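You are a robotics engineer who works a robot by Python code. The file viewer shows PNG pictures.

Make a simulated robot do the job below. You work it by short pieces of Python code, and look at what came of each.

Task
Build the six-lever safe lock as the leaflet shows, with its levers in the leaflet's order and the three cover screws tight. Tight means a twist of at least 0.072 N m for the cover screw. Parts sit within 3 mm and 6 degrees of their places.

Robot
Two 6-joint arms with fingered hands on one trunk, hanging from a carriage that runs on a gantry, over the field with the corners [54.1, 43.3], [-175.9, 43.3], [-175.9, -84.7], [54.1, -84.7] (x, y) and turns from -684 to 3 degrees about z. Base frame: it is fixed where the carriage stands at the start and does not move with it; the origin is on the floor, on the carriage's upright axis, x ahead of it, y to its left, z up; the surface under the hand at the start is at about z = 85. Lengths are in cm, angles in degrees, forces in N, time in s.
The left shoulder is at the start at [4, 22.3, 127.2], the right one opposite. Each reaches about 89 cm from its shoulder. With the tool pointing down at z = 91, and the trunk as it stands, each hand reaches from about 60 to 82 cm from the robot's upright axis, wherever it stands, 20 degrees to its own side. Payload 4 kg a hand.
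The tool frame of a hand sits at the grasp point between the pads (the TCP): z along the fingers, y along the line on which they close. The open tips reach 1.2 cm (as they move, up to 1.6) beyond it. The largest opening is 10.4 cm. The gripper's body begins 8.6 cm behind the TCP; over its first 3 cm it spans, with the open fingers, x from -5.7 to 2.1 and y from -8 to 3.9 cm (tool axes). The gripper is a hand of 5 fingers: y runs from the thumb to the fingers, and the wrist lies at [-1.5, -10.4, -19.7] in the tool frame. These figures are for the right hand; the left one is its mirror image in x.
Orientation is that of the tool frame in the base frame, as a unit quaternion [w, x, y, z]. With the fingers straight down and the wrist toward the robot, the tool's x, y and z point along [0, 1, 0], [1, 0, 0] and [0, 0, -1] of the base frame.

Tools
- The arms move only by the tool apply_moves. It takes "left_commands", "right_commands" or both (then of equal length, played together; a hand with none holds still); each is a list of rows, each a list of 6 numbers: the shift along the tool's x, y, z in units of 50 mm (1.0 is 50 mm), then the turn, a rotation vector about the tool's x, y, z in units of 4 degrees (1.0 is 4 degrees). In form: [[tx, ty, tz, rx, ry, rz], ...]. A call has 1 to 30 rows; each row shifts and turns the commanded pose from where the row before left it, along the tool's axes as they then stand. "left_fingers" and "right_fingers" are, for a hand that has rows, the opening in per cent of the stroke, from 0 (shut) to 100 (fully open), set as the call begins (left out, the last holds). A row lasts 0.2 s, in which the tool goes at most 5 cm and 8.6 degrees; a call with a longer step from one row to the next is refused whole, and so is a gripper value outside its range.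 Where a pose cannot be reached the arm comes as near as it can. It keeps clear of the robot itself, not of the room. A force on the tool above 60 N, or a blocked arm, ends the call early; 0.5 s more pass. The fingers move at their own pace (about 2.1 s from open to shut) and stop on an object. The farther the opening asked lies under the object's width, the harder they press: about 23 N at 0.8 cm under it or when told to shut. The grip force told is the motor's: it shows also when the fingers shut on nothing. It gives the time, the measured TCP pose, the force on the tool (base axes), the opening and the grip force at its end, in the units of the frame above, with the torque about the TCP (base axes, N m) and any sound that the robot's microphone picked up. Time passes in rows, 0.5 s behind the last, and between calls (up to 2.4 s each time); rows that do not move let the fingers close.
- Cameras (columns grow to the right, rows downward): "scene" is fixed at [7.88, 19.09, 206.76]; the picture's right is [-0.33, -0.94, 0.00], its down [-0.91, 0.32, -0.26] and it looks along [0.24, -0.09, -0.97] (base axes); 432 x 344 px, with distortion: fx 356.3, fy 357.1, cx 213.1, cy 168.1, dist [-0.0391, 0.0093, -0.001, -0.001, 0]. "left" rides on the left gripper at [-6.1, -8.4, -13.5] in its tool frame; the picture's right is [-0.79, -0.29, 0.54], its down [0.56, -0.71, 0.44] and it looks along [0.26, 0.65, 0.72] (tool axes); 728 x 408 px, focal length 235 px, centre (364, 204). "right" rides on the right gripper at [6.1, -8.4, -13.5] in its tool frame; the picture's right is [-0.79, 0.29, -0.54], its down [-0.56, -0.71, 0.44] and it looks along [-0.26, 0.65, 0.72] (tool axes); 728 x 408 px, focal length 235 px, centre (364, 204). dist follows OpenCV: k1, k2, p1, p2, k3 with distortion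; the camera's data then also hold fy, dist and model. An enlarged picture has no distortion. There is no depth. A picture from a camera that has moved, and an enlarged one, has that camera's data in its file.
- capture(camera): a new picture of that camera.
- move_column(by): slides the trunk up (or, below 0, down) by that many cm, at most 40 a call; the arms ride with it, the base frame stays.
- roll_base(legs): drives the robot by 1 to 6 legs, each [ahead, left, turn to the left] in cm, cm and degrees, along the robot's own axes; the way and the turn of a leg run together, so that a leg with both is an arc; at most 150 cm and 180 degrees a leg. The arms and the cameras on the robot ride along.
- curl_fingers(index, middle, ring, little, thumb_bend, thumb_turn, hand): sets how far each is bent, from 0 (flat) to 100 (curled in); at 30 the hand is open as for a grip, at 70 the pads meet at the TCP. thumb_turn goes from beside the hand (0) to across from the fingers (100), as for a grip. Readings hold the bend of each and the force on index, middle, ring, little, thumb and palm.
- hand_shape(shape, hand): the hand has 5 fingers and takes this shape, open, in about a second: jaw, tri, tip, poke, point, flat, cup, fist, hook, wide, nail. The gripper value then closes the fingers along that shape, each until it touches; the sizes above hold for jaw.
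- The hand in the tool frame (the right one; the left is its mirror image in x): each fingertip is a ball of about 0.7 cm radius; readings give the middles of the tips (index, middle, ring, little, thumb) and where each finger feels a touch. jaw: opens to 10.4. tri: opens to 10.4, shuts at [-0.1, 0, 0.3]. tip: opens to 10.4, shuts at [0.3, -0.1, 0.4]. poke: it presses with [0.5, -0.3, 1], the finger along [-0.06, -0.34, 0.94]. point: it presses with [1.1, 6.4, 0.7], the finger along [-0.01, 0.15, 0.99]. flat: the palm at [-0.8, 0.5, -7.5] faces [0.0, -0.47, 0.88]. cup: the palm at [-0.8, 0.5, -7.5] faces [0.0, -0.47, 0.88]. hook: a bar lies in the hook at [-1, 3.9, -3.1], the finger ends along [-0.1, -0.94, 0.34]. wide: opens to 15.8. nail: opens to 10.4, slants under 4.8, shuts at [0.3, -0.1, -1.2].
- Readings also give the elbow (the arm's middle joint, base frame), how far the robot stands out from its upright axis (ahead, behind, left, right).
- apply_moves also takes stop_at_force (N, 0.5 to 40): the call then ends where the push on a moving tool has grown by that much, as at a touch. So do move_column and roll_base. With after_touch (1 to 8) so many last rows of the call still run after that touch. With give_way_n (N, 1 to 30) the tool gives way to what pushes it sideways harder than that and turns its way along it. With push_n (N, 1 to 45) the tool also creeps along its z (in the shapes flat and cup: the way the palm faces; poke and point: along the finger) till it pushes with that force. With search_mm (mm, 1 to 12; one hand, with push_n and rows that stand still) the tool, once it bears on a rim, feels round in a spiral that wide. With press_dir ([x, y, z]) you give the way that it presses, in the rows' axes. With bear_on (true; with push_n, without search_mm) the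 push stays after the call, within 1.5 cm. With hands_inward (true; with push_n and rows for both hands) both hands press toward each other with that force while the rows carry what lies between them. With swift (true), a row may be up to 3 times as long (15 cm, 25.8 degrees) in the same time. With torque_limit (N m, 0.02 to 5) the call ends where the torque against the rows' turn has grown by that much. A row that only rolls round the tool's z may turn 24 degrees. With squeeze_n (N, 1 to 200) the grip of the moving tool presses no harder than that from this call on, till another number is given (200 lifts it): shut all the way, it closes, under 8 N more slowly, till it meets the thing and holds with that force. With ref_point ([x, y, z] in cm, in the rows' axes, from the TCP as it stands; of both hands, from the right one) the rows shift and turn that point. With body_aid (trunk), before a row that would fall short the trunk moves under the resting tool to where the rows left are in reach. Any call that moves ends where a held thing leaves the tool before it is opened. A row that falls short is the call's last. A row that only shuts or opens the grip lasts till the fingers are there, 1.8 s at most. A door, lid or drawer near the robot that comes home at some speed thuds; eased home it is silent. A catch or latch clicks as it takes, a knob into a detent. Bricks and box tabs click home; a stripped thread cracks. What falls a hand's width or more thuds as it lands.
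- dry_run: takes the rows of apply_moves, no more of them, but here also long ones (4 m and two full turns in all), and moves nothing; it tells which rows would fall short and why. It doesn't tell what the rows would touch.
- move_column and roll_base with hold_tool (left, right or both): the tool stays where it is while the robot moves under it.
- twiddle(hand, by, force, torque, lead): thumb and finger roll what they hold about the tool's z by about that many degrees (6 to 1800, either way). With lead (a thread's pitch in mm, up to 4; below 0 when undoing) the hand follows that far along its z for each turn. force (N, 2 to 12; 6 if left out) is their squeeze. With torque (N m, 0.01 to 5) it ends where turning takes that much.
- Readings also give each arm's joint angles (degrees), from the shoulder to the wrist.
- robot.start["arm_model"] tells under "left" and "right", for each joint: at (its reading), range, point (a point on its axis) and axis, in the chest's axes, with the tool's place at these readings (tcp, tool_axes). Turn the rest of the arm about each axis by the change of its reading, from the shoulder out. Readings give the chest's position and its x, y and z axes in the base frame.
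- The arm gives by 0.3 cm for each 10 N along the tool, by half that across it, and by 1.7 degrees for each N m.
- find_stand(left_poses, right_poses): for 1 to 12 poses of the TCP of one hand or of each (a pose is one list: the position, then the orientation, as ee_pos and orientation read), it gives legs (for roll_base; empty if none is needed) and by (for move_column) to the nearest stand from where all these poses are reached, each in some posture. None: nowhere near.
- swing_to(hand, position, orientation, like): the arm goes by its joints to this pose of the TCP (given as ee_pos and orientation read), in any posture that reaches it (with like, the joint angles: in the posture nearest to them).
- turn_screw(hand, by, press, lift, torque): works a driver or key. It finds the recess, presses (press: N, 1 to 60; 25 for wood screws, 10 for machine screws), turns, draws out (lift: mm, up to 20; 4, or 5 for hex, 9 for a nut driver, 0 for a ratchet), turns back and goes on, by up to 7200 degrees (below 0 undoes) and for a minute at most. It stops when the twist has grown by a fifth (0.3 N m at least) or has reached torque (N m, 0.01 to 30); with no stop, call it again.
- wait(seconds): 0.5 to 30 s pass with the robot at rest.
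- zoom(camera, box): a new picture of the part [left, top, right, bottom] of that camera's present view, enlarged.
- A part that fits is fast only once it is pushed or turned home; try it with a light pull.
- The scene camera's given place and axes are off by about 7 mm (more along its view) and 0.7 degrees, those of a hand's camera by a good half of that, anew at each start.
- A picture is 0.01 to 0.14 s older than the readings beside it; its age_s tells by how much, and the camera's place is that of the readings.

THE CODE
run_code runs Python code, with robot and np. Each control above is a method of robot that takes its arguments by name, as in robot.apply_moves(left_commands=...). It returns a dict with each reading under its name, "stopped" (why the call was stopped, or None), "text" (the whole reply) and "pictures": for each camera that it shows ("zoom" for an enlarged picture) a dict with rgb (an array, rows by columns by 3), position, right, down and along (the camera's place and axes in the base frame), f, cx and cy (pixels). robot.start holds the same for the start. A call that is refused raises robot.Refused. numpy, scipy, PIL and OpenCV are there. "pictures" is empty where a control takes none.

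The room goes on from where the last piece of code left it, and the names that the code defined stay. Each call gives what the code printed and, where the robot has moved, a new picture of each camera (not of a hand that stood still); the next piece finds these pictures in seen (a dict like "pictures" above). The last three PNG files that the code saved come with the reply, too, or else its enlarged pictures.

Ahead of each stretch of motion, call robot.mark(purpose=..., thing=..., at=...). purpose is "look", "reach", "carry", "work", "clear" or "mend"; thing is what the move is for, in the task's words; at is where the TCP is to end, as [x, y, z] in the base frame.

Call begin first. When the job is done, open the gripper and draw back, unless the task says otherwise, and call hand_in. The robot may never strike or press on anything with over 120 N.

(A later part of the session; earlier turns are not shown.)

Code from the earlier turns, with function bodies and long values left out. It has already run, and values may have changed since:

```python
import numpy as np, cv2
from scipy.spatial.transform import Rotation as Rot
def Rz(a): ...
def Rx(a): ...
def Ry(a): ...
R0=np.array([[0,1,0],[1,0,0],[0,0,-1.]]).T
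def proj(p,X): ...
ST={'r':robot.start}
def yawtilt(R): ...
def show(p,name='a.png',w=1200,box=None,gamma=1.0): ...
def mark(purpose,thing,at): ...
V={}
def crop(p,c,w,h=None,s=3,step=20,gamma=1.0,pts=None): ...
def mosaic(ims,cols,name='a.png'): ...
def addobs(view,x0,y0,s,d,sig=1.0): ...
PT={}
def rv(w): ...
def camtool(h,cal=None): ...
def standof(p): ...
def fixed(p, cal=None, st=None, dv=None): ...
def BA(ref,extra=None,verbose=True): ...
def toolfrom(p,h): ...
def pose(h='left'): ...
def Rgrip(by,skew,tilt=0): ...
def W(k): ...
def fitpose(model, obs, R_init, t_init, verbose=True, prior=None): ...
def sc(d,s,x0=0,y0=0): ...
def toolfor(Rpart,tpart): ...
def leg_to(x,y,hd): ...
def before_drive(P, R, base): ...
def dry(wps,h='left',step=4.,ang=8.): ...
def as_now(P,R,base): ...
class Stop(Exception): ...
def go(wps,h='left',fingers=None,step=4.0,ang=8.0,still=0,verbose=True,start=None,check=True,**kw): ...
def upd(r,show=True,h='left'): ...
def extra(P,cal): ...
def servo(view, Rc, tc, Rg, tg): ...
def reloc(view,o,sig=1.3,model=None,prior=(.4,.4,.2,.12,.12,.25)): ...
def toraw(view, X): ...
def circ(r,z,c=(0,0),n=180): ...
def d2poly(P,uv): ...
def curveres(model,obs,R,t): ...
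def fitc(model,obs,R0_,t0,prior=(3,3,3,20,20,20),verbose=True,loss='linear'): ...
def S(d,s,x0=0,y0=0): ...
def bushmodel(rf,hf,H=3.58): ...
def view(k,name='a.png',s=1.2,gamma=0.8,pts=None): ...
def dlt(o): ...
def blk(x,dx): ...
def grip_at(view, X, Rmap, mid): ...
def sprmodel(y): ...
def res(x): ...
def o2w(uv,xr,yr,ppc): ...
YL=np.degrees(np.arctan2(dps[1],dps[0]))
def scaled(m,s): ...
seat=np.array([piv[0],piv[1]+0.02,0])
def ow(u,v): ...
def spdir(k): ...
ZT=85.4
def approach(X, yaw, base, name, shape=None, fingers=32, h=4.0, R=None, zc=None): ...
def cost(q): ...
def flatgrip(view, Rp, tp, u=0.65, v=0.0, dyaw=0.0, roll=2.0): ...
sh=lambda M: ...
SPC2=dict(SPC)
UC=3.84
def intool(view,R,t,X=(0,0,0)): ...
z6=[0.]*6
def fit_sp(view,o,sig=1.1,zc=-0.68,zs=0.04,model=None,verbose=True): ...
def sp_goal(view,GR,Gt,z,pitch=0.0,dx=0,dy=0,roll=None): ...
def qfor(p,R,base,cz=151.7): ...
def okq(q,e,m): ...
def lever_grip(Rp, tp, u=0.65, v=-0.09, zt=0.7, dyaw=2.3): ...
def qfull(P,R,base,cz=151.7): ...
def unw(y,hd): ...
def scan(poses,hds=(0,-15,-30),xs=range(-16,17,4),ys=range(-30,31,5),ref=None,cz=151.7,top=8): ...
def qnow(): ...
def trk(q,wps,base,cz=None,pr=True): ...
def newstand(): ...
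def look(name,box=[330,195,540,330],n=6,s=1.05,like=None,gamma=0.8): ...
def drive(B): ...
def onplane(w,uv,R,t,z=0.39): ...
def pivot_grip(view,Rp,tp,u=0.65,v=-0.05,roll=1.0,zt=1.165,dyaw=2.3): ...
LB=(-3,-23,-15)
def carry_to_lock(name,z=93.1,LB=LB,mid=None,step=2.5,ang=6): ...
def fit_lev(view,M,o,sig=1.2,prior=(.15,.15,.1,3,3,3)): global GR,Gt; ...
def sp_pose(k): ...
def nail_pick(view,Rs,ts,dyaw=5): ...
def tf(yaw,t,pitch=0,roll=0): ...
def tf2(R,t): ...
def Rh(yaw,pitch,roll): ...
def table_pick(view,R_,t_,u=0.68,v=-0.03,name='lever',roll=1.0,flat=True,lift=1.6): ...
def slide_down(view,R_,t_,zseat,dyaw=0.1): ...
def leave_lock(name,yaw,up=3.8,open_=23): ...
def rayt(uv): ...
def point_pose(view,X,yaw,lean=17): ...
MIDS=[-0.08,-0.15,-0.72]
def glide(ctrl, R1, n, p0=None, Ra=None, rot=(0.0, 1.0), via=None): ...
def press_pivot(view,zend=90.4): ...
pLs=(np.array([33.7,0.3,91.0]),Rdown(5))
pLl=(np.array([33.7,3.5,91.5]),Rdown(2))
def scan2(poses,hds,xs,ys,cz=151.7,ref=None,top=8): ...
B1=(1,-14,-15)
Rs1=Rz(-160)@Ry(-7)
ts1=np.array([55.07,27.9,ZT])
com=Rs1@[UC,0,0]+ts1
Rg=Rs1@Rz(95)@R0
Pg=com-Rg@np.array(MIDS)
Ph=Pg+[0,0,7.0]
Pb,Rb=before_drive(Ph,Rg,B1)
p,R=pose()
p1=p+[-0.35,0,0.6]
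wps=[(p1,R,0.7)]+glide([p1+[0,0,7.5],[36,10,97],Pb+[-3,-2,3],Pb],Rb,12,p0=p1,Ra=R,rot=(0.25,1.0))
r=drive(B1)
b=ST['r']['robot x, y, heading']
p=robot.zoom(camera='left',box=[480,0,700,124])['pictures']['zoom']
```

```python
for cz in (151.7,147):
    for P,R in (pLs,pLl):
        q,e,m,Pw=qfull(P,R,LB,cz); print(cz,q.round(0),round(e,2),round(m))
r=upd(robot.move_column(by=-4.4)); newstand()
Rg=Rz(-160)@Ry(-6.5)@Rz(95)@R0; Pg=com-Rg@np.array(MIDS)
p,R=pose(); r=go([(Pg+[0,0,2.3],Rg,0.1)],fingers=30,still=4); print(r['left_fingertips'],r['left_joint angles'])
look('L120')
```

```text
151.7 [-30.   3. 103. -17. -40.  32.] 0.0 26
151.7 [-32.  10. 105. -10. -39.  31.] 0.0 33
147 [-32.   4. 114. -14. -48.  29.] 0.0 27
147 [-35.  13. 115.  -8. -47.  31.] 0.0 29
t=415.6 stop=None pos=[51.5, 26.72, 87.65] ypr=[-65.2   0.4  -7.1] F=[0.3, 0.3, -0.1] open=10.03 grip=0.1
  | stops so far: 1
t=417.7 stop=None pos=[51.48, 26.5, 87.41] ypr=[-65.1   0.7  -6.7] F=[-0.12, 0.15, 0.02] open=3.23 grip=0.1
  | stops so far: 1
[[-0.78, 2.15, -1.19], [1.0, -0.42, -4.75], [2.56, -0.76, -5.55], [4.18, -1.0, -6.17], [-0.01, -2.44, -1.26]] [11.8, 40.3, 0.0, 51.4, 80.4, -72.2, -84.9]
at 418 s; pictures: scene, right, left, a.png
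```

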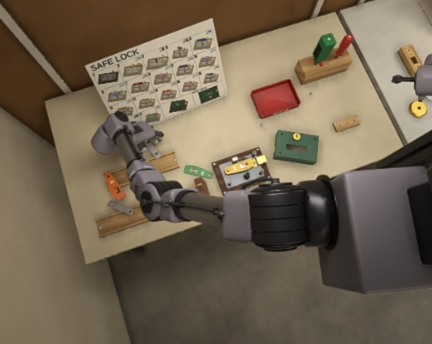

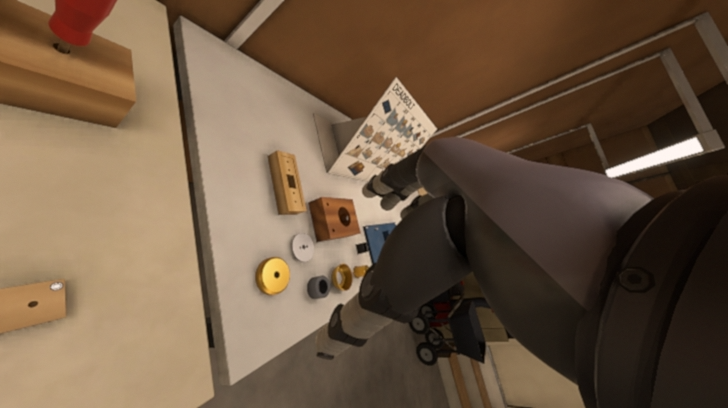

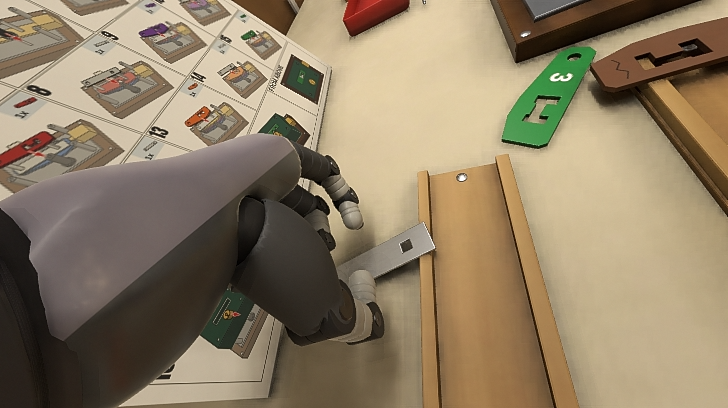

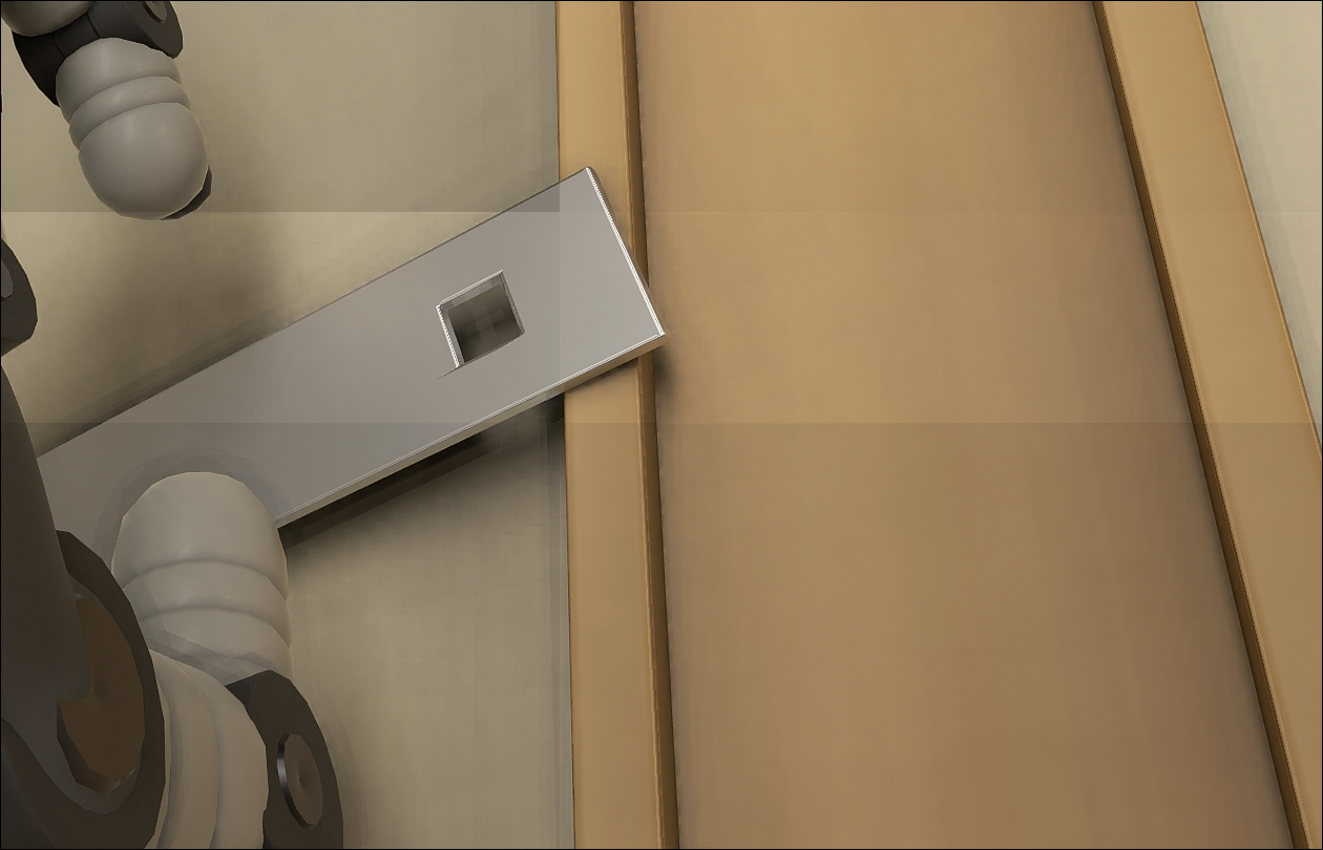

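```python
o=S({'b':(588,167),'d':(664,335),'q1':(438,307),'q2':(502,271),'q3':(525,333),'q4':(457,368),'far':[(38,458),(170,388),(300,320),(450,240)],'near':[(278,524),(380,474),(480,425)]},1.05)
w=W('L120')
Rs,ts=fitc(SPC2,[(w,o,1.1)],Rs1,ts1,prior=(1,1,0.4,8,3,3))
com=Rs@[UC,0,0]+ts; print('com',com,'pivot end underside',[(Rs@[-0.9,v,0]+ts).round(2) for v in(1.1,-1.1)],'tail',[(Rs@[8.55,v,0]+ts).round(2) for v in(1.1,-1.1)])
print(onplane(w,np.array([(559,170),(566,400),(575,840),(625,20),(650,600)])/1.05,np.eye(3),np.zeros(3),86.55))
print(w['tp'],V['L120']['tp'],yawtilt(w['tR']))
```

```text
t [54.939 27.854 85.348] ypr [-159.874   -7.291   -2.404] rms 1.21 max 2.5 sd [0.02 0.05 0.1  0.72 0.61 0.34]
com [51.363 26.543 85.836] pivot end underside [array([56.15, 27.13, 85.19]), array([55.4 , 29.19, 85.28])] tail [array([47.35, 23.9 , 86.39]), array([46.6 , 25.97, 86.48])]
[[47.7  23.91 86.55]
 [47.69 26.56 86.55]
 [47.72 30.61 86.55]
 [46.88 22.07 86.55]
 [46.94 28.54 86.55]]
[51.439 26.443 87.364] [51.439 26.443 87.364] [-65.141   0.709  -6.585]
at 418 s; pictures: none, as the robot has not moved
```

```python
Rq=Rz(-159.9)@Ry(-7.3)@Rx(-1.2)
Pg,Rg=grip_at('L120',com,Rq@Rz(95)@R0,[-0.08,-0.15,-0.86]); print(Pg,yawtilt(Rg))
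mark('reach','spacer',Pg)
r=go([(Pg+[0,0,0.6],Rg,0.6),(Pg,Rg,0.25)],stop_at_force=2.5,still=1); print(r['left_finger forces'])
look('L121')
```

```text
[51.389 26.42  84.968] [-65.091   1.82   -7.171]
t=419.4 stop=None pos=[51.44, 26.39, 84.8] ypr=[-65.1   1.6  -6.9] F=[0.1, 0.1, -0.2] open=3.16 grip=0.2
  | stops so far: 1
[0.0, 0.0, 0.0, 0.0, 0.0, 0.1]
at 419 s; pictures: scene, left, a.png
```

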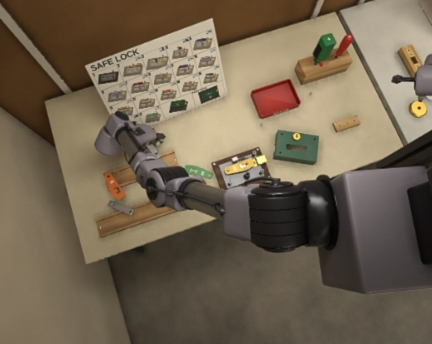

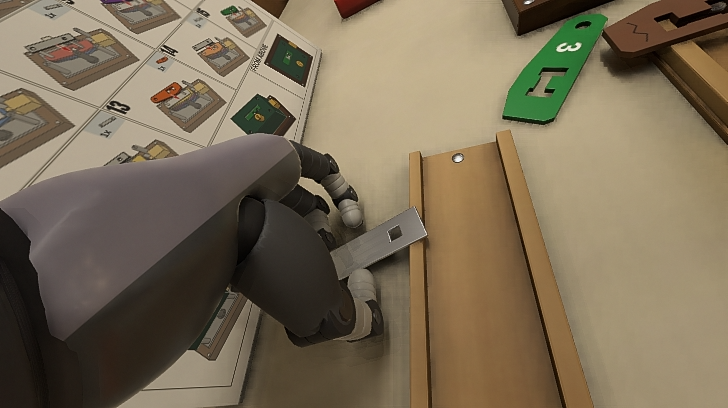

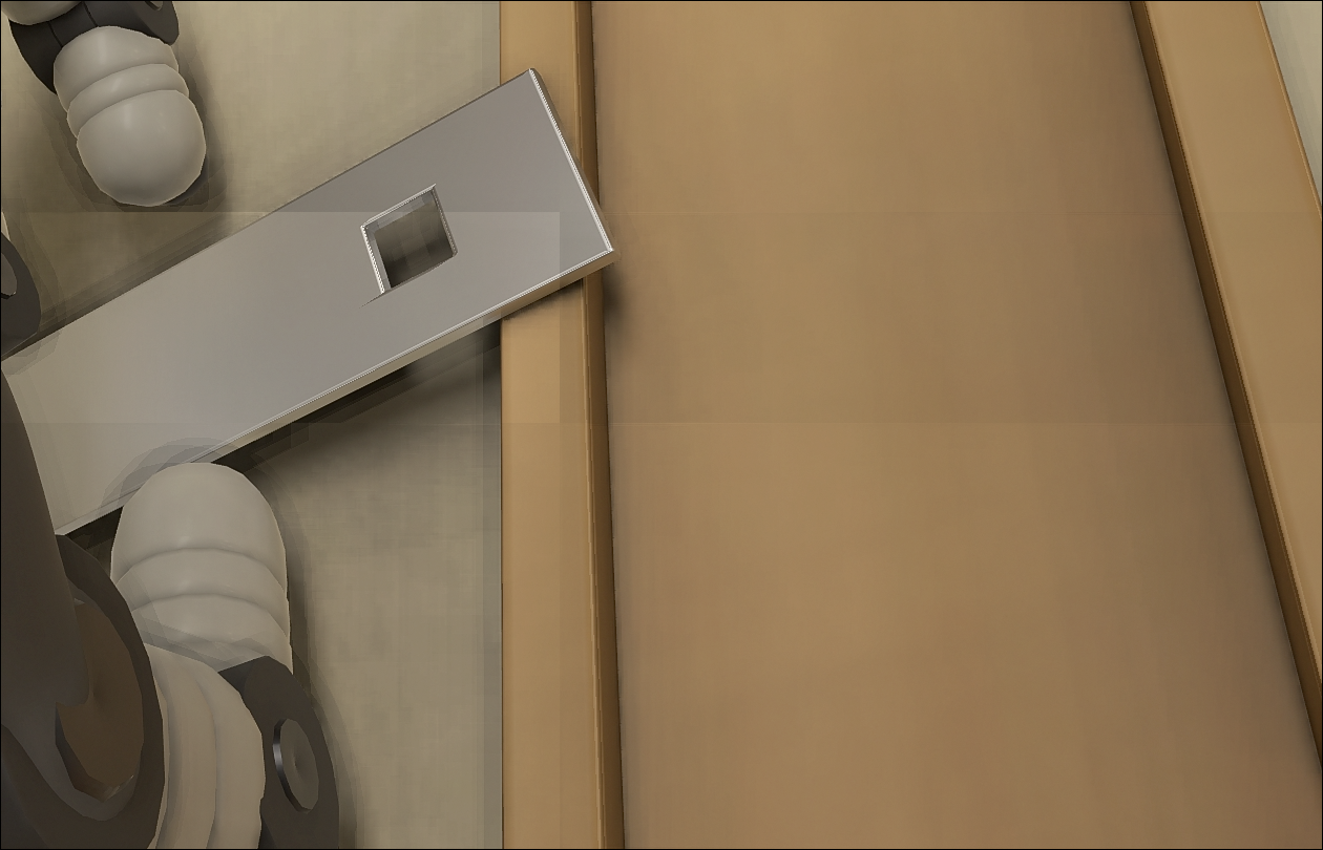

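```python
o=S({'b':(531,68),'d':(613,249),'q1':(361,228),'q2':(434,185),'q3':(458,253),'q4':(383,294),'far':[(8,360),(130,292),(260,219),(400,141)],'near':[(60,528),(260,425),(400,354),(500,304)]},1.05)
w=W('L121')
Rs2,ts2=fitc(SPC2,[(w,o,1.1)],Rs,ts,prior=(1,1,0.4,8,3,3))
t,R_=intool('L121',Rs2,ts2,[UC,0,0]); print(t,Rot.from_matrix(R0@R_).as_euler('ZYX',degrees=True))
print(ST['r']['left_fingertips'],V['L121']['tp'])
for k in ('L120','L121'): print(V[k]['tips'])
```

```text
t [54.912 28.022 85.361] ypr [-159.488   -6.971   -4.237] rms 1.25 max 2.8 sd [0.02 0.04 0.08 0.54 0.48 0.28]
[-0.129 -0.227 -0.922] [-94.598   0.136  -3.307]
[[-0.81, 2.22, -1.17], [0.97, -0.38, -4.71], [2.56, -0.76, -5.55], [4.18, -1.0, -6.17], [-0.02, -2.29, -1.32]] [51.442 26.509 84.89 ]
[[-0.78  2.15 -1.19]
 [ 1.   -0.42 -4.75]
 [ 2.56 -0.76 -5.55]
 [ 4.18 -1.   -6.17]
 [-0.01 -2.44 -1.26]]
[[-0.81  2.22 -1.17]
 [ 0.97 -0.38 -4.71]
 [ 2.56 -0.76 -5.55]
 [ 4.18 -1.   -6.17]
 [-0.02 -2.29 -1.32]]
at 419 s; pictures: none, as the robot has not moved
```

```python
r=upd(robot.apply_moves(left_commands=[[0,-0.01,-0.014,0,0,0]]+[z6]*6,left_fingers=0,squeeze_n=5)); print(r['left_fingertips'],r['left_finger forces'])
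if not(1.2<r['left_opening']<2.3): raise Stop('odd opening')
p,R=pose(); mark('carry','spacer',[33.7,0.3,92])
r=go([(p+[0,0,0.5],R,0.25),(p+[0,0,2.4],R,0.7)],still=1); print(r['left_fingertips'],r['left_finger forces'])
look('L122')
```

```text
t=421.7 stop=None pos=[51.37, 26.48, 85.11] ypr=[-65.1   1.6  -6.9] F=[0.16, -0.4, 1.62] open=1.71 grip=4.8
  | left_touch: [[-0.53, 0.91, -0.72], -, -, -, [0.23, -1.26, -0.71]]
  | stops so far: 1
[[-0.72, 1.28, -1.23], [1.03, -0.35, -5.73], [2.71, -0.59, -6.34], [4.26, -0.9, -6.92], [0.04, -1.74, -1.38]] [4.5, 0.1, 0.0, 0.1, 3.8, 0.1]
t=423.2 stop=None pos=[51.35, 26.62, 87.34] ypr=[-65.1   1.7  -7. ] F=[0.3, 0.3, -0.7] open=1.55 grip=5.2
  | left_touch: [[-0.22, 0.93, -0.7], -, -, -, [0.3, -1.32, -0.53]]
  | stops so far: 1
[[-0.72, 1.28, -1.23], [1.03, -0.34, -5.69], [2.73, -0.49, -6.4], [4.33, -0.7, -6.9], [0.04, -1.74, -1.38]] [4.5, 0.0, 0.0, 0.0, 4.5, 0.0]
at 423 s; pictures: scene, left, a.png
```

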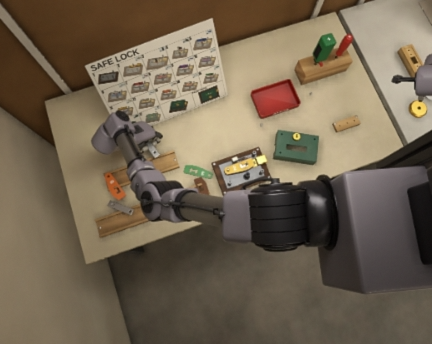

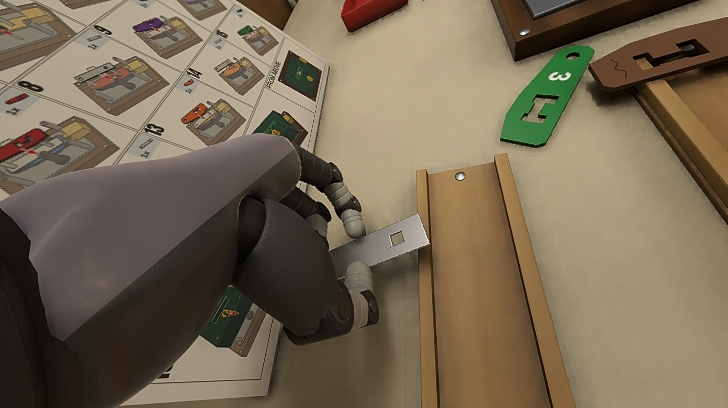

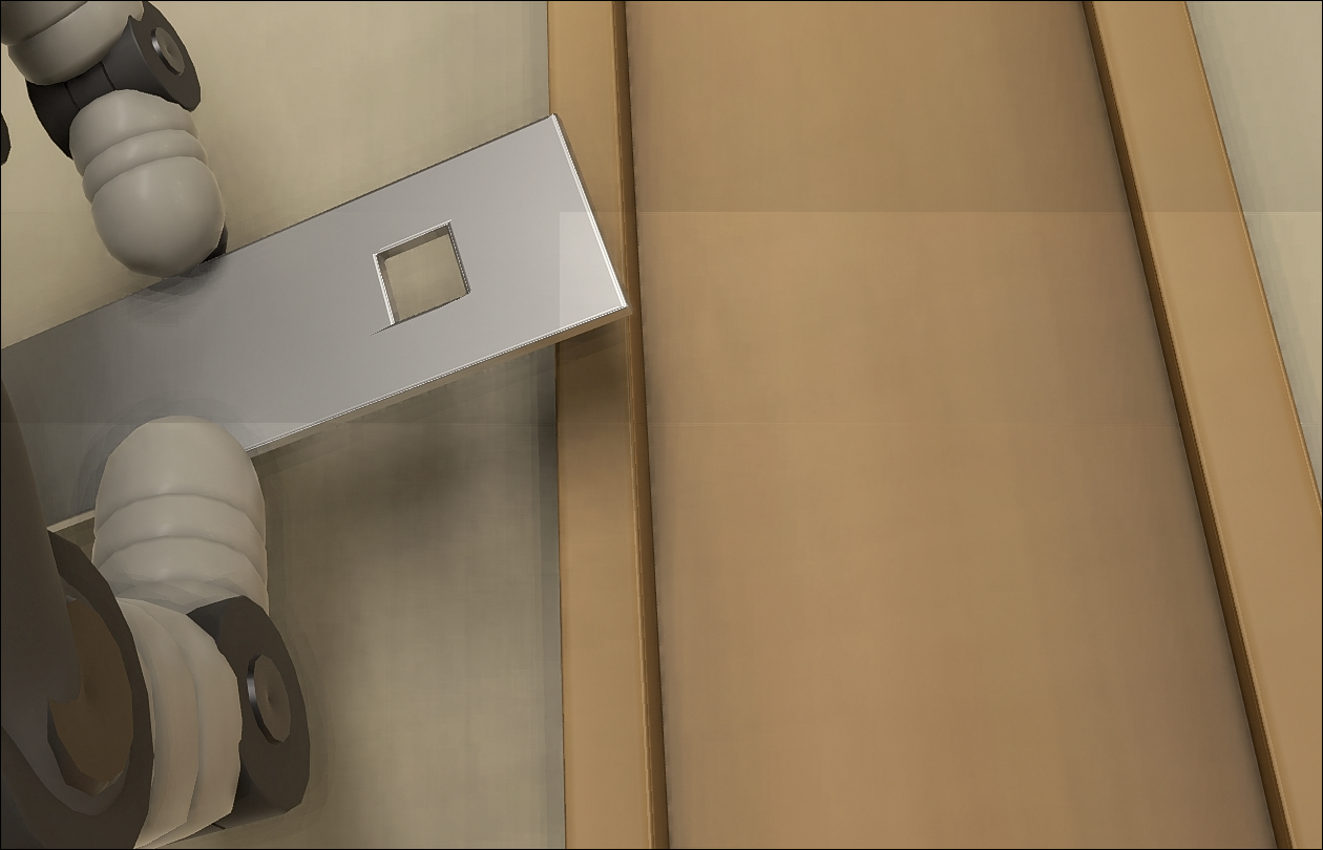

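```python
o=S({'b':(554,115),'d':(627,305),'q1':(374,255),'q2':(451,220),'q3':(470,292),'q4':(392,325),'far':[(5,347),(110,302),(300,222),(430,167)],'near':[(52,525),(260,446),(400,392),(520,346)]},1.05)
GR,Gt=fit_sp('L122',o,zs=0.08)
def carry_sp(z=93.1,n=18,name='spacer',lift=4.0,via=None):
    Rt=Rz(YL)@GR.T; Pt=np.array([seat[0],seat[1],z])-Rt@Gt
    Pb,Rb=before_drive(Pt,Rt,LB); p,R=pose(); b=ST['r']['robot x, y, heading']
    wps=glide([p+[0,0,lift]]+(via or [])+[Pb+(p-Pb)*[0.3,0.3,0]+[0,0,0.5],Pb],Rb,n,rot=(0.0,0.95))
    trk(qnow(),wps,b); print('Pt',Pt,yawtilt(Rt),'Pb',Pb); return wps,Pt
wps,Pt=carry_sp()
for P,R1,_ in wps[::2]:
    Rl=R1@GR; tl=P+R1@Gt; print(P.round(1),yawtilt(R1).round(0),'tail',(Rl@[8.6,0,0]+tl).round(1))
```

```text
L122 com in tool [ 0.   -0.17 -0.71] ypr [-98.    5.1  -0.3] rms 1.29
q [-33.   6. 116. -10. -49.  34.] margin 28 J2min 6 err 0.00 ymax 37 maxstep 14
Pt [33.881  0.257 92.391] [ 8.06   0.395 -5.069] Pb [38.012  8.968 92.391]
[51.3 26.5 87.6] [-63.   2.  -7.] tail [46.8 25.1 88.5]
[51.1 26.2 88.5] [-57.   2.  -7.] tail [46.7 24.3 89.3]
[50.2 25.  89.6] [-48.   2.  -6.] tail [46.2 22.5 90.4]
[48.5 22.8 90.7] [-37.   1.  -6.] tail [45.1 19.6 91.5]
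[46.2 19.7 91.6] [-26.   1.  -6.] tail [43.4 15.9 92.3]
[43.5 16.2 92.2] [-15.   1.  -5.] tail [41.5 11.9 92.9]
[41.1 13.  92.4] [-5.  1. -5.] tail [39.9  8.5 93.2]
[39.3 10.7 92.5] [ 3.  1. -5.] tail [38.7  6.  93.2]
[38.3  9.3 92.4] [ 8.  0. -5.] tail [38.1  4.6 93.1]
at 423 s; pictures: none, as the robot has not moved
```

```python
mark('carry','spacer',Pt)
r=go(wps,ang=8.5); print(r['left_finger forces'])
if r['stopped'] or r['left_finger forces'][4]<2: raise Stop('check')
r=drive(LB); print(r['left_fingertips'],r['left_finger forces'])
look('L123',[320,175,560,400],n=5,s=1.0)
```

```text
t=427.1 stop=None pos=[38.18, 9.07, 92.57] ypr=[ 7.8  0.8 -5.1] F=[0.6, -0.1, 0.5] open=1.54 grip=5.2
  | left_touch: [[-0.17, 1.02, -0.6], -, -, -, [0.36, -1.31, -0.57]]
  | stops so far: 1
[4.2, 0.0, 0.0, 0.0, 4.3, 0.0]
t=428.5 stop=None pos=[34.04, 0.08, 92.45] ypr=[ 8.3  0.9 -5. ] F=[0.0, 0.1, 0.1] open=1.54 grip=5.0
  | left_touch: [[-0.23, 0.9, -0.57], -, -, -, [0.27, -1.29, -0.58]]
  | stops so far: 1
base [-3.16, -22.97, -15.0]
[[-0.72, 1.28, -1.23], [1.03, -0.34, -5.69], [2.73, -0.49, -6.4], [4.33, -0.7, -6.9], [0.04, -1.74, -1.38]] [4.3, 0.1, 0.0, 0.1, 4.2, 0.0]
at 428 s; pictures: scene, right, left, a.png
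```

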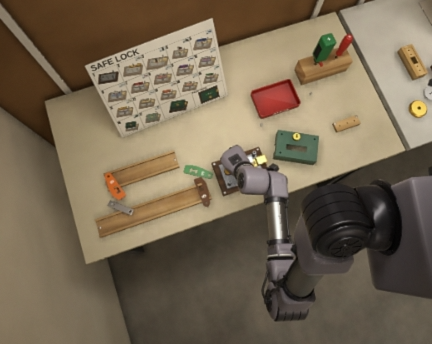

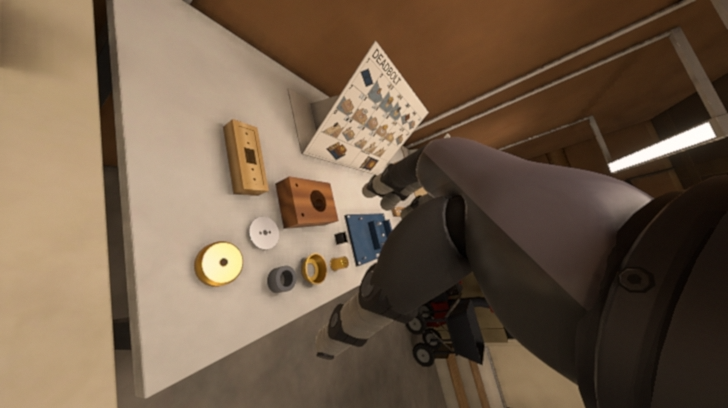

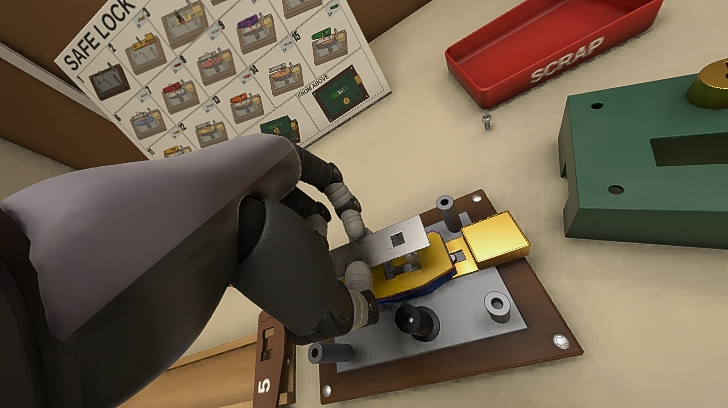

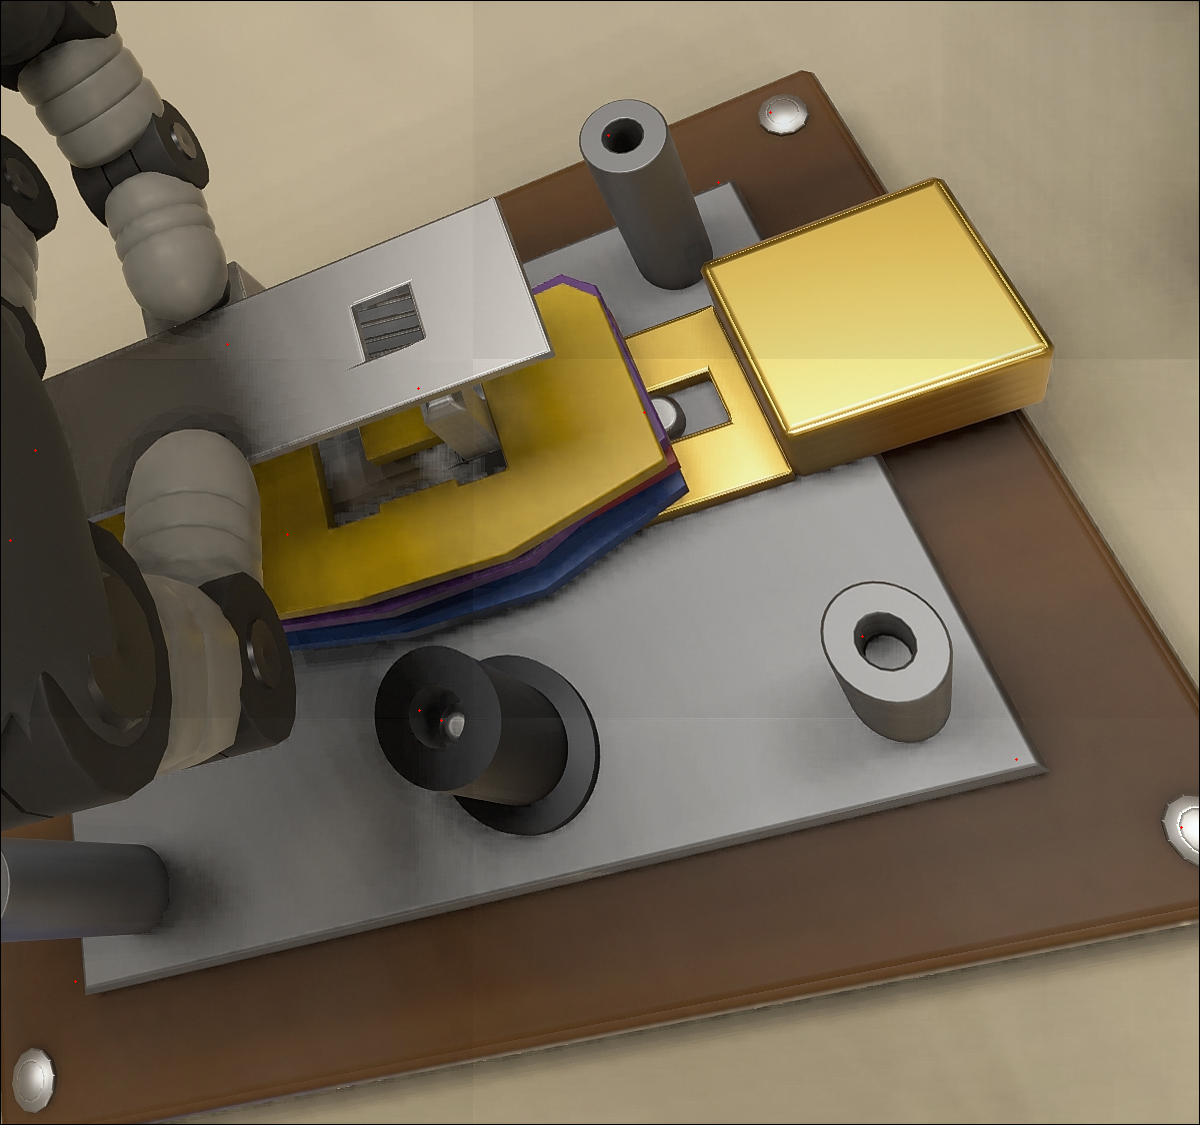

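```python
reloc('L123',S({'bushtop':(438,717),'PN':(885,641),'PF':(623,135),'cNL':(87,988),'cFR':(732,183),'wFR':(783,114),'wNL':(34,1080),'cNR':(1037,764),'stump':(438,401)},1.0))
o=S({'b':(495,197),'d':(551,352),'q1':(351,306),'q2':(411,281),'q3':(426,338),'q4':(365,363),'far':[(45,380),(140,341),(280,285),(400,236)],'near':[(92,516),(262,455),(380,413),(480,377)]},1.0)
GR,Gt=fit_sp('L123',o,zs=0.08)
Pn,Rn=sp_goal('L123',GR,Gt,92.15); print(Pn-pose()[0],yawtilt(Rn))
r=go([(Pn+[0,0,0.45],Rn,0.35),(Pn,Rn,0.25)],ang=2,stop_at_force=2.5); print(r['left_finger forces'])
look('L124',[320,175,560,400],n=5,s=1.0,like='L123')
```

```text
reloc L123 [ 0.114  0.173  0.067 -0.022  0.081 -0.143] px [0.2 1.9 3.4 1.6 1.4 0.3 1.  0.3 8.7]
L123 com in tool [-0.01 -0.17 -0.64] ypr [-99.3   4.6  -0.3] rms 0.77
now [34.18  4.05 93.31] [-91.1  -0.5  -0.4]
[-0.395  0.097 -1.191] [ 9.476  0.68  -4.495]
t=430.0 stop=None pos=[33.83, 0.12, 91.33] ypr=[ 9.4  0.6 -4.6] F=[-0.1, -0.7, -0.4] open=1.54 grip=5.0
  | left_touch: [[-0.12, 0.87, -0.53], -, -, -, [0.36, -1.26, -0.67]]
  | stops so far: 1
[4.6, 0.0, 0.0, 0.0, 4.6, 0.0]
at 430 s; pictures: scene, left, a.png
```

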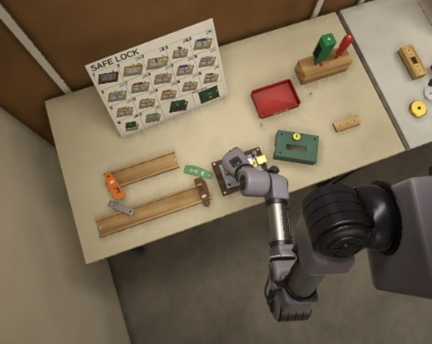

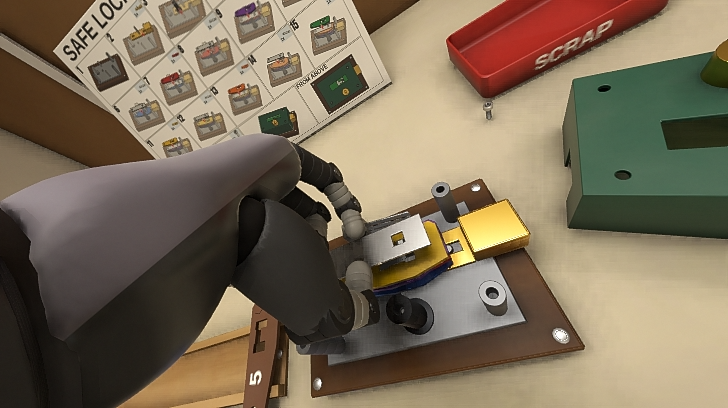

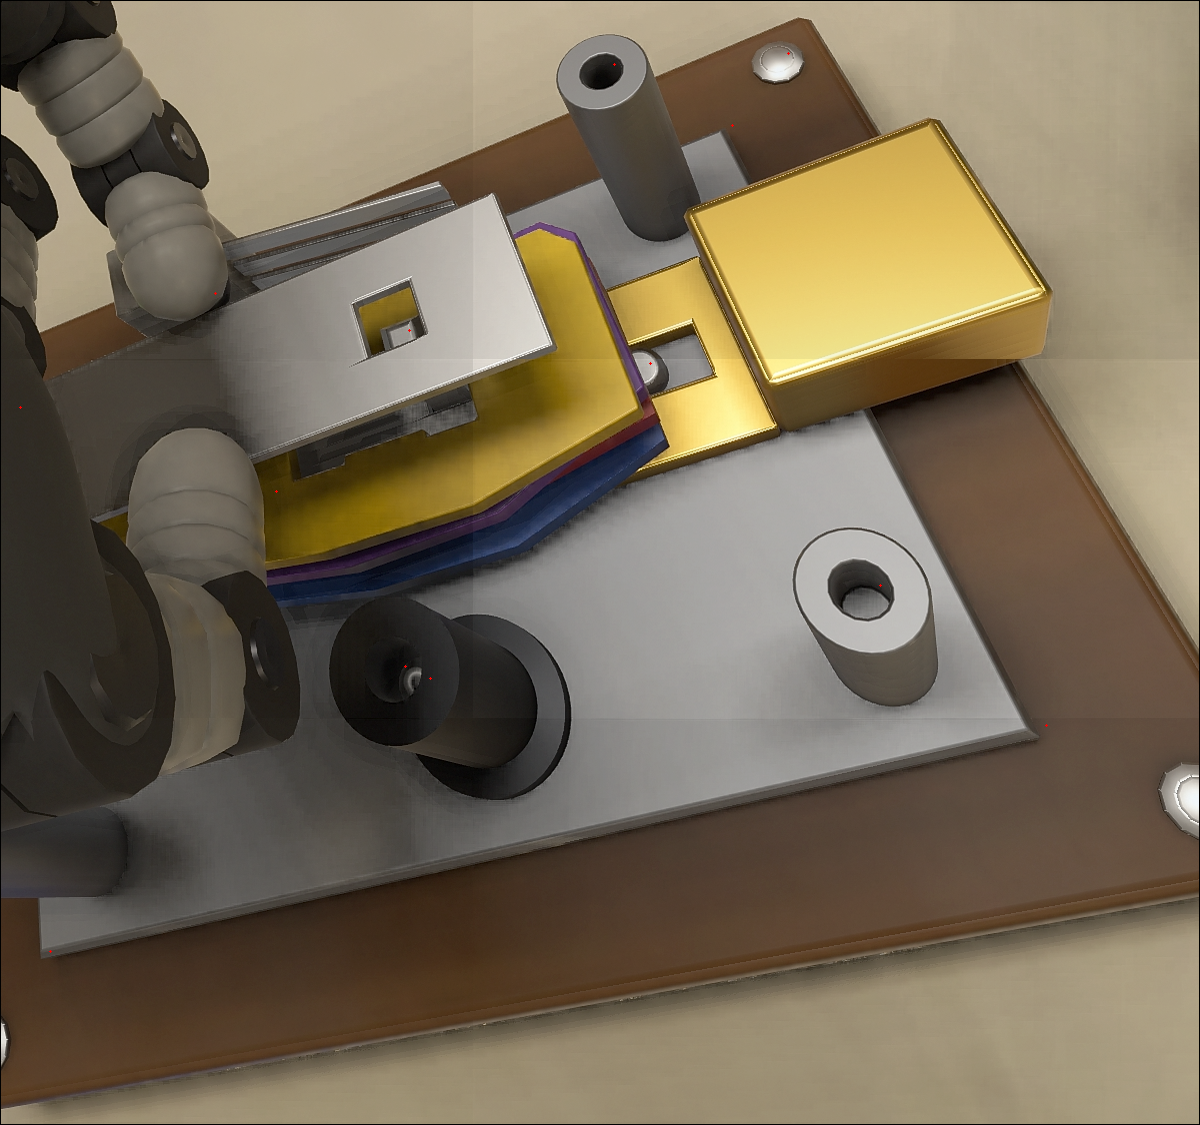

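```python
reloc('L124',S({'bushtop':(394,671),'PN':(861,589),'PF':(601,71),'cNL':(41,951),'cFR':(723,130),'wFR':(777,62),'cNR':(1030,731)},1.0))
o=S({'b':(496,194),'d':(554,346),'q1':(352,303),'q2':(412,277),'q3':(427,334),'q4':(367,359),'far':[(48,382),(140,341),(280,283),(400,233)],'near':[(94,517),(264,453),(380,410),(480,373)]},1.0)
GR,Gt=fit_sp('L124',o,zs=0.06)
w=W('L124'); Rc=w['tR']@GR; tc=w['tp']+w['tR']@Gt
print('stump in spacer',Rc.T@(PT['stump']-tc),'piv',Rc.T@(PT['piv']-tc), proj(w,[PT['stump']]))
Pn,Rn=sp_goal('L124',GR,Gt,91.33); print(Pn-pose()[0],yawtilt(Rn))
if np.linalg.norm((Pn-pose()[0])[:2])>0.3: raise Stop('large')
r=go([(Pn+[0,0,0.75],Rn,0.15),(Pn,Rn,0.19)],ang=2,stop_at_force=2.5); print(r['left_finger forces'])
look('L125',[320,175,560,400],n=5,s=1.0,like='L124')
```

```text
reloc L124 [ 0.098 -0.001  0.112 -0.038 -0.05  -0.088] px [2.3 1.4 1.4 1.6 1.6 2.4 1.4]
L124 com in tool [-0.05 -0.2  -0.68] ypr [-98.5   4.7  -0.8] rms 0.85
stump in spacer [ 6.67   0.012 -0.373] piv [-0.059  0.089 -0.325] [[398.288 335.902]]
now [33.62  4.06 92.17] [-89.3   0.2  -0.7]
[ 0.04   0.077 -0.832] [ 8.633  0.612 -4.634]
t=431.9 stop=stopped in row 5 (left hand): the force on the tool changed by as much as was asked; the commanded pose now lies on the row's line, as far along as the tool got pos=[33.82, 0.25, 90.56] ypr=[ 8.8  0.6 -4.6] F=[-0.1, 0.2, 0.9] open=1.55 grip=5.2
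  | left_touch: [[-0.27, 1.04, -0.74], -, -, -, [0.18, -1.34, -0.6]]
  | stops so far: 1
  | stopped in row 5 (left hand): the force on the tool changed by as much as was asked; the commanded pose now lies on the row's line, as far along as the tool got
[5.9, 0.0, 0.0, 0.0, 4.7, 0.1]
at 432 s; pictures: scene, left, a.png
```

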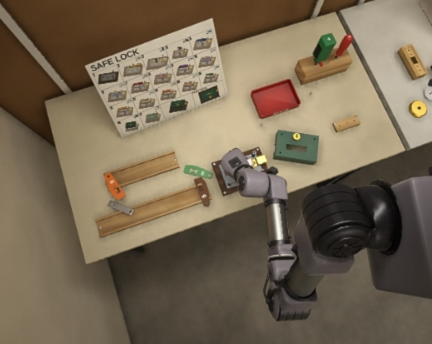

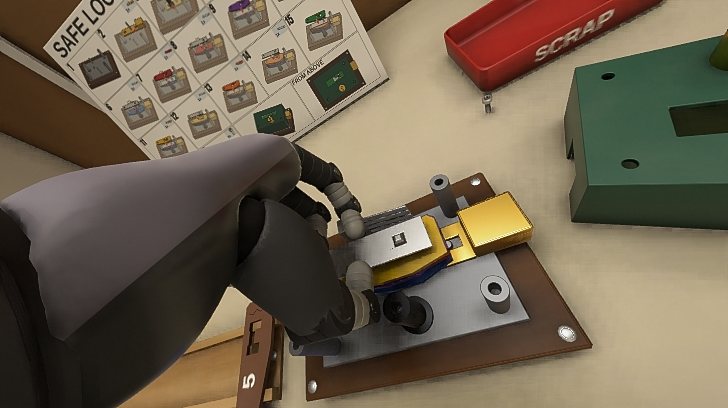

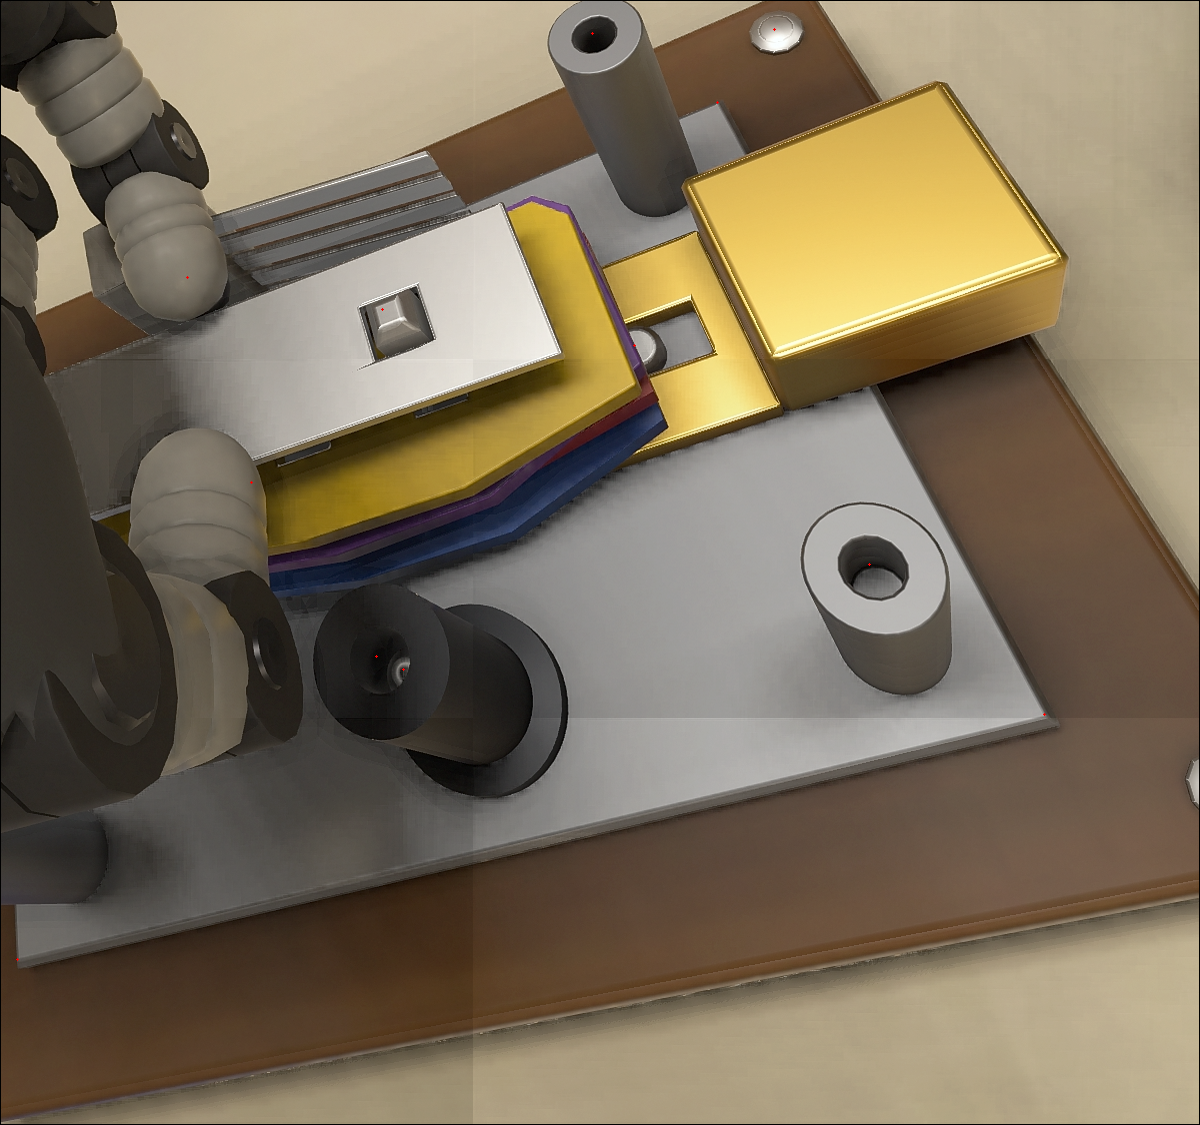

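```python
reloc('L125',S({'bushtop':(381,662),'PN':(874,567),'PF':(595,35),'cNL':(19,962),'cFR':(720,103),'wFR':(776,32),'cNR':(1050,716),'stump':(388,313)},1.0))
o=S({'b':(503,203),'d':(563,356),'q1':(358,307),'q2':(419,284),'q3':(435,341),'q4':(373,363),'far':[(48,375),(140,340),(280,287),(400,242)],'near':[(94,514),(264,456),(380,417),(480,384)]},1.0)
GR,Gt=fit_sp('L125',o,zs=0.06)
w=W('L125'); Rc=w['tR']@GR; tc=w['tp']+w['tR']@Gt
print(tc,Rot.from_matrix(Rc).as_euler('ZYX',degrees=True),'stump in spacer',Rc.T@(PT['stump']-tc),'piv',Rc.T@(PT['piv']-tc))
```

```text
reloc L125 [ 0.142  0.024  0.127 -0.039 -0.001 -0.172] px [2.2 1.2 1.  1.7 1.1 1.6 1.3 2.5]
L125 com in tool [-0.06 -0.21 -0.69] ypr [-98.5   8.5   0.3] rms 0.73
[33.722  4.161 91.649] [-89.904   3.945   0.46 ] stump in spacer [ 6.749 -0.015  0.597] piv [ 0.03  -0.013  0.202]
at 432 s; pictures: none, as the robot has not moved
```

```python
p,R=pose(); mark('clear','spacer',p+[0,0,0.5])
r=go([(p+[0,0,0.05],R,0.05),(p+[0,0,0.15],R,0.1),(p+[0,0,0.4],R,0.25)],fingers=22,still=1); print(r['left_fingertips'],r['left_finger forces'])
look('L126',[320,175,560,400],n=5,s=1.0,like='L125')
```

```text
t=433.8 stop=None pos=[33.65, 0.34, 90.98] ypr=[ 9.   0.6 -4.6] F=[-1.0, 0.3, -0.1] open=2.38 grip=0.1
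  | stops so far: 1
[[-0.76, 1.81, -1.2], [0.97, -0.29, -4.92], [2.6, -0.7, -5.7], [4.18, -0.9, -6.44], [-0.04, -2.0, -1.29]] [0.1, 0.1, 0.0, 0.1, 0.1, 0.1]
at 434 s; pictures: scene, left, a.png
```

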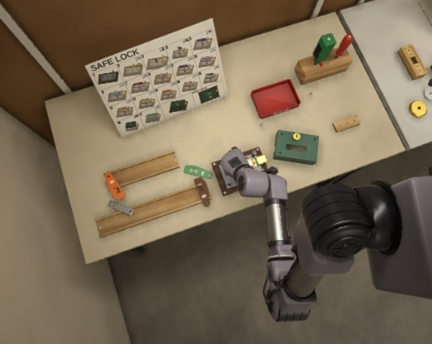

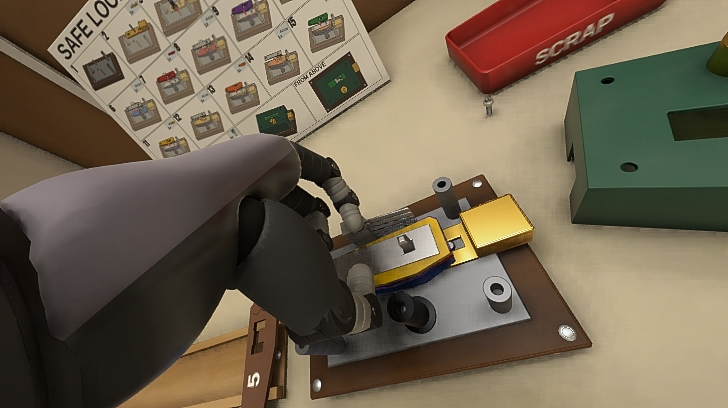

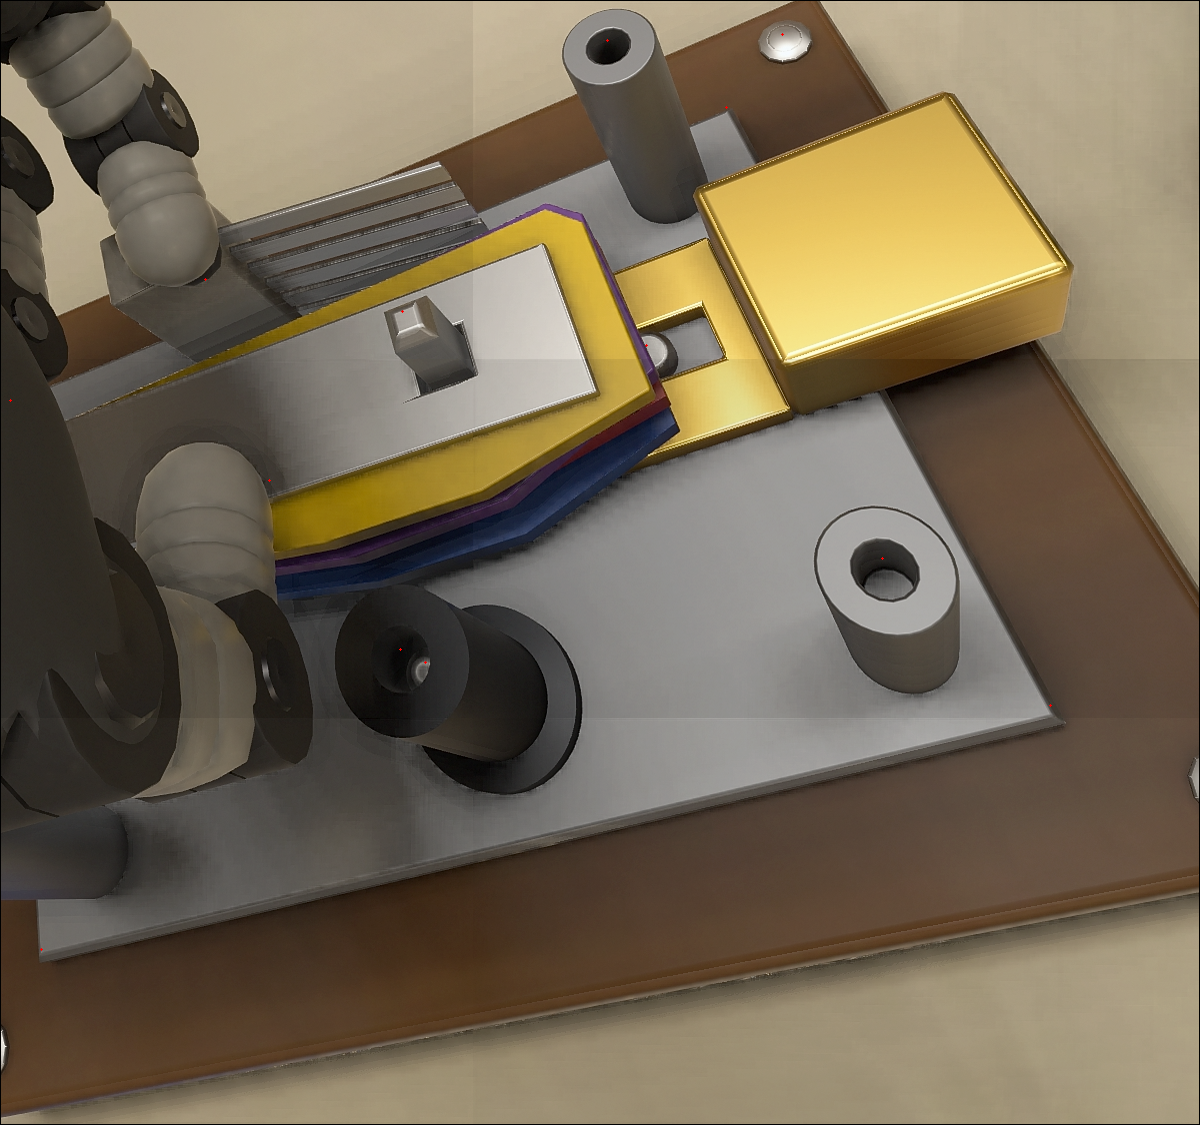

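```python
reloc('L126',S({'bushtop':(402,662),'PN':(885,569),'PF':(608,46),'cNL':(41,956),'cFR':(729,112),'wFR':(785,41),'cNR':(1056,715),'stump':(407,318)},1.0))
o=S({'b':(544,242),'d':(599,393),'q2':(463,321),'q3':(476,376),'q4':(418,398),'far':[(68,421),(200,371),(340,318),(480,266)],'near':[(275,493),(400,454),(520,417)]},1.0)
w=W('L126'); Rs,ts=fitc(SPC2,[(w,o,1.1)],Rz(YL),np.r_[seat[:2],90.5],prior=(.08,.08,1.5,3,15,4))
print('tail underside',Rs@[8.55,0,0]+ts)
```

```text
reloc L126 [ 0.239  0.015  0.136  0.015 -0.016 -0.13 ] px [2.8 1.7 2.1 1.4 0.7 1.2 1.2 3.2]
t [33.758  4.093 90.448] ypr [-91.842  -0.411  -2.493] rms 1.23 max 2.5 sd [0.05 0.02 0.11 0.72 0.82 0.36]
tail underside [33.483 -4.453 90.509]
at 434 s; pictures: none, as the robot has not moved
```

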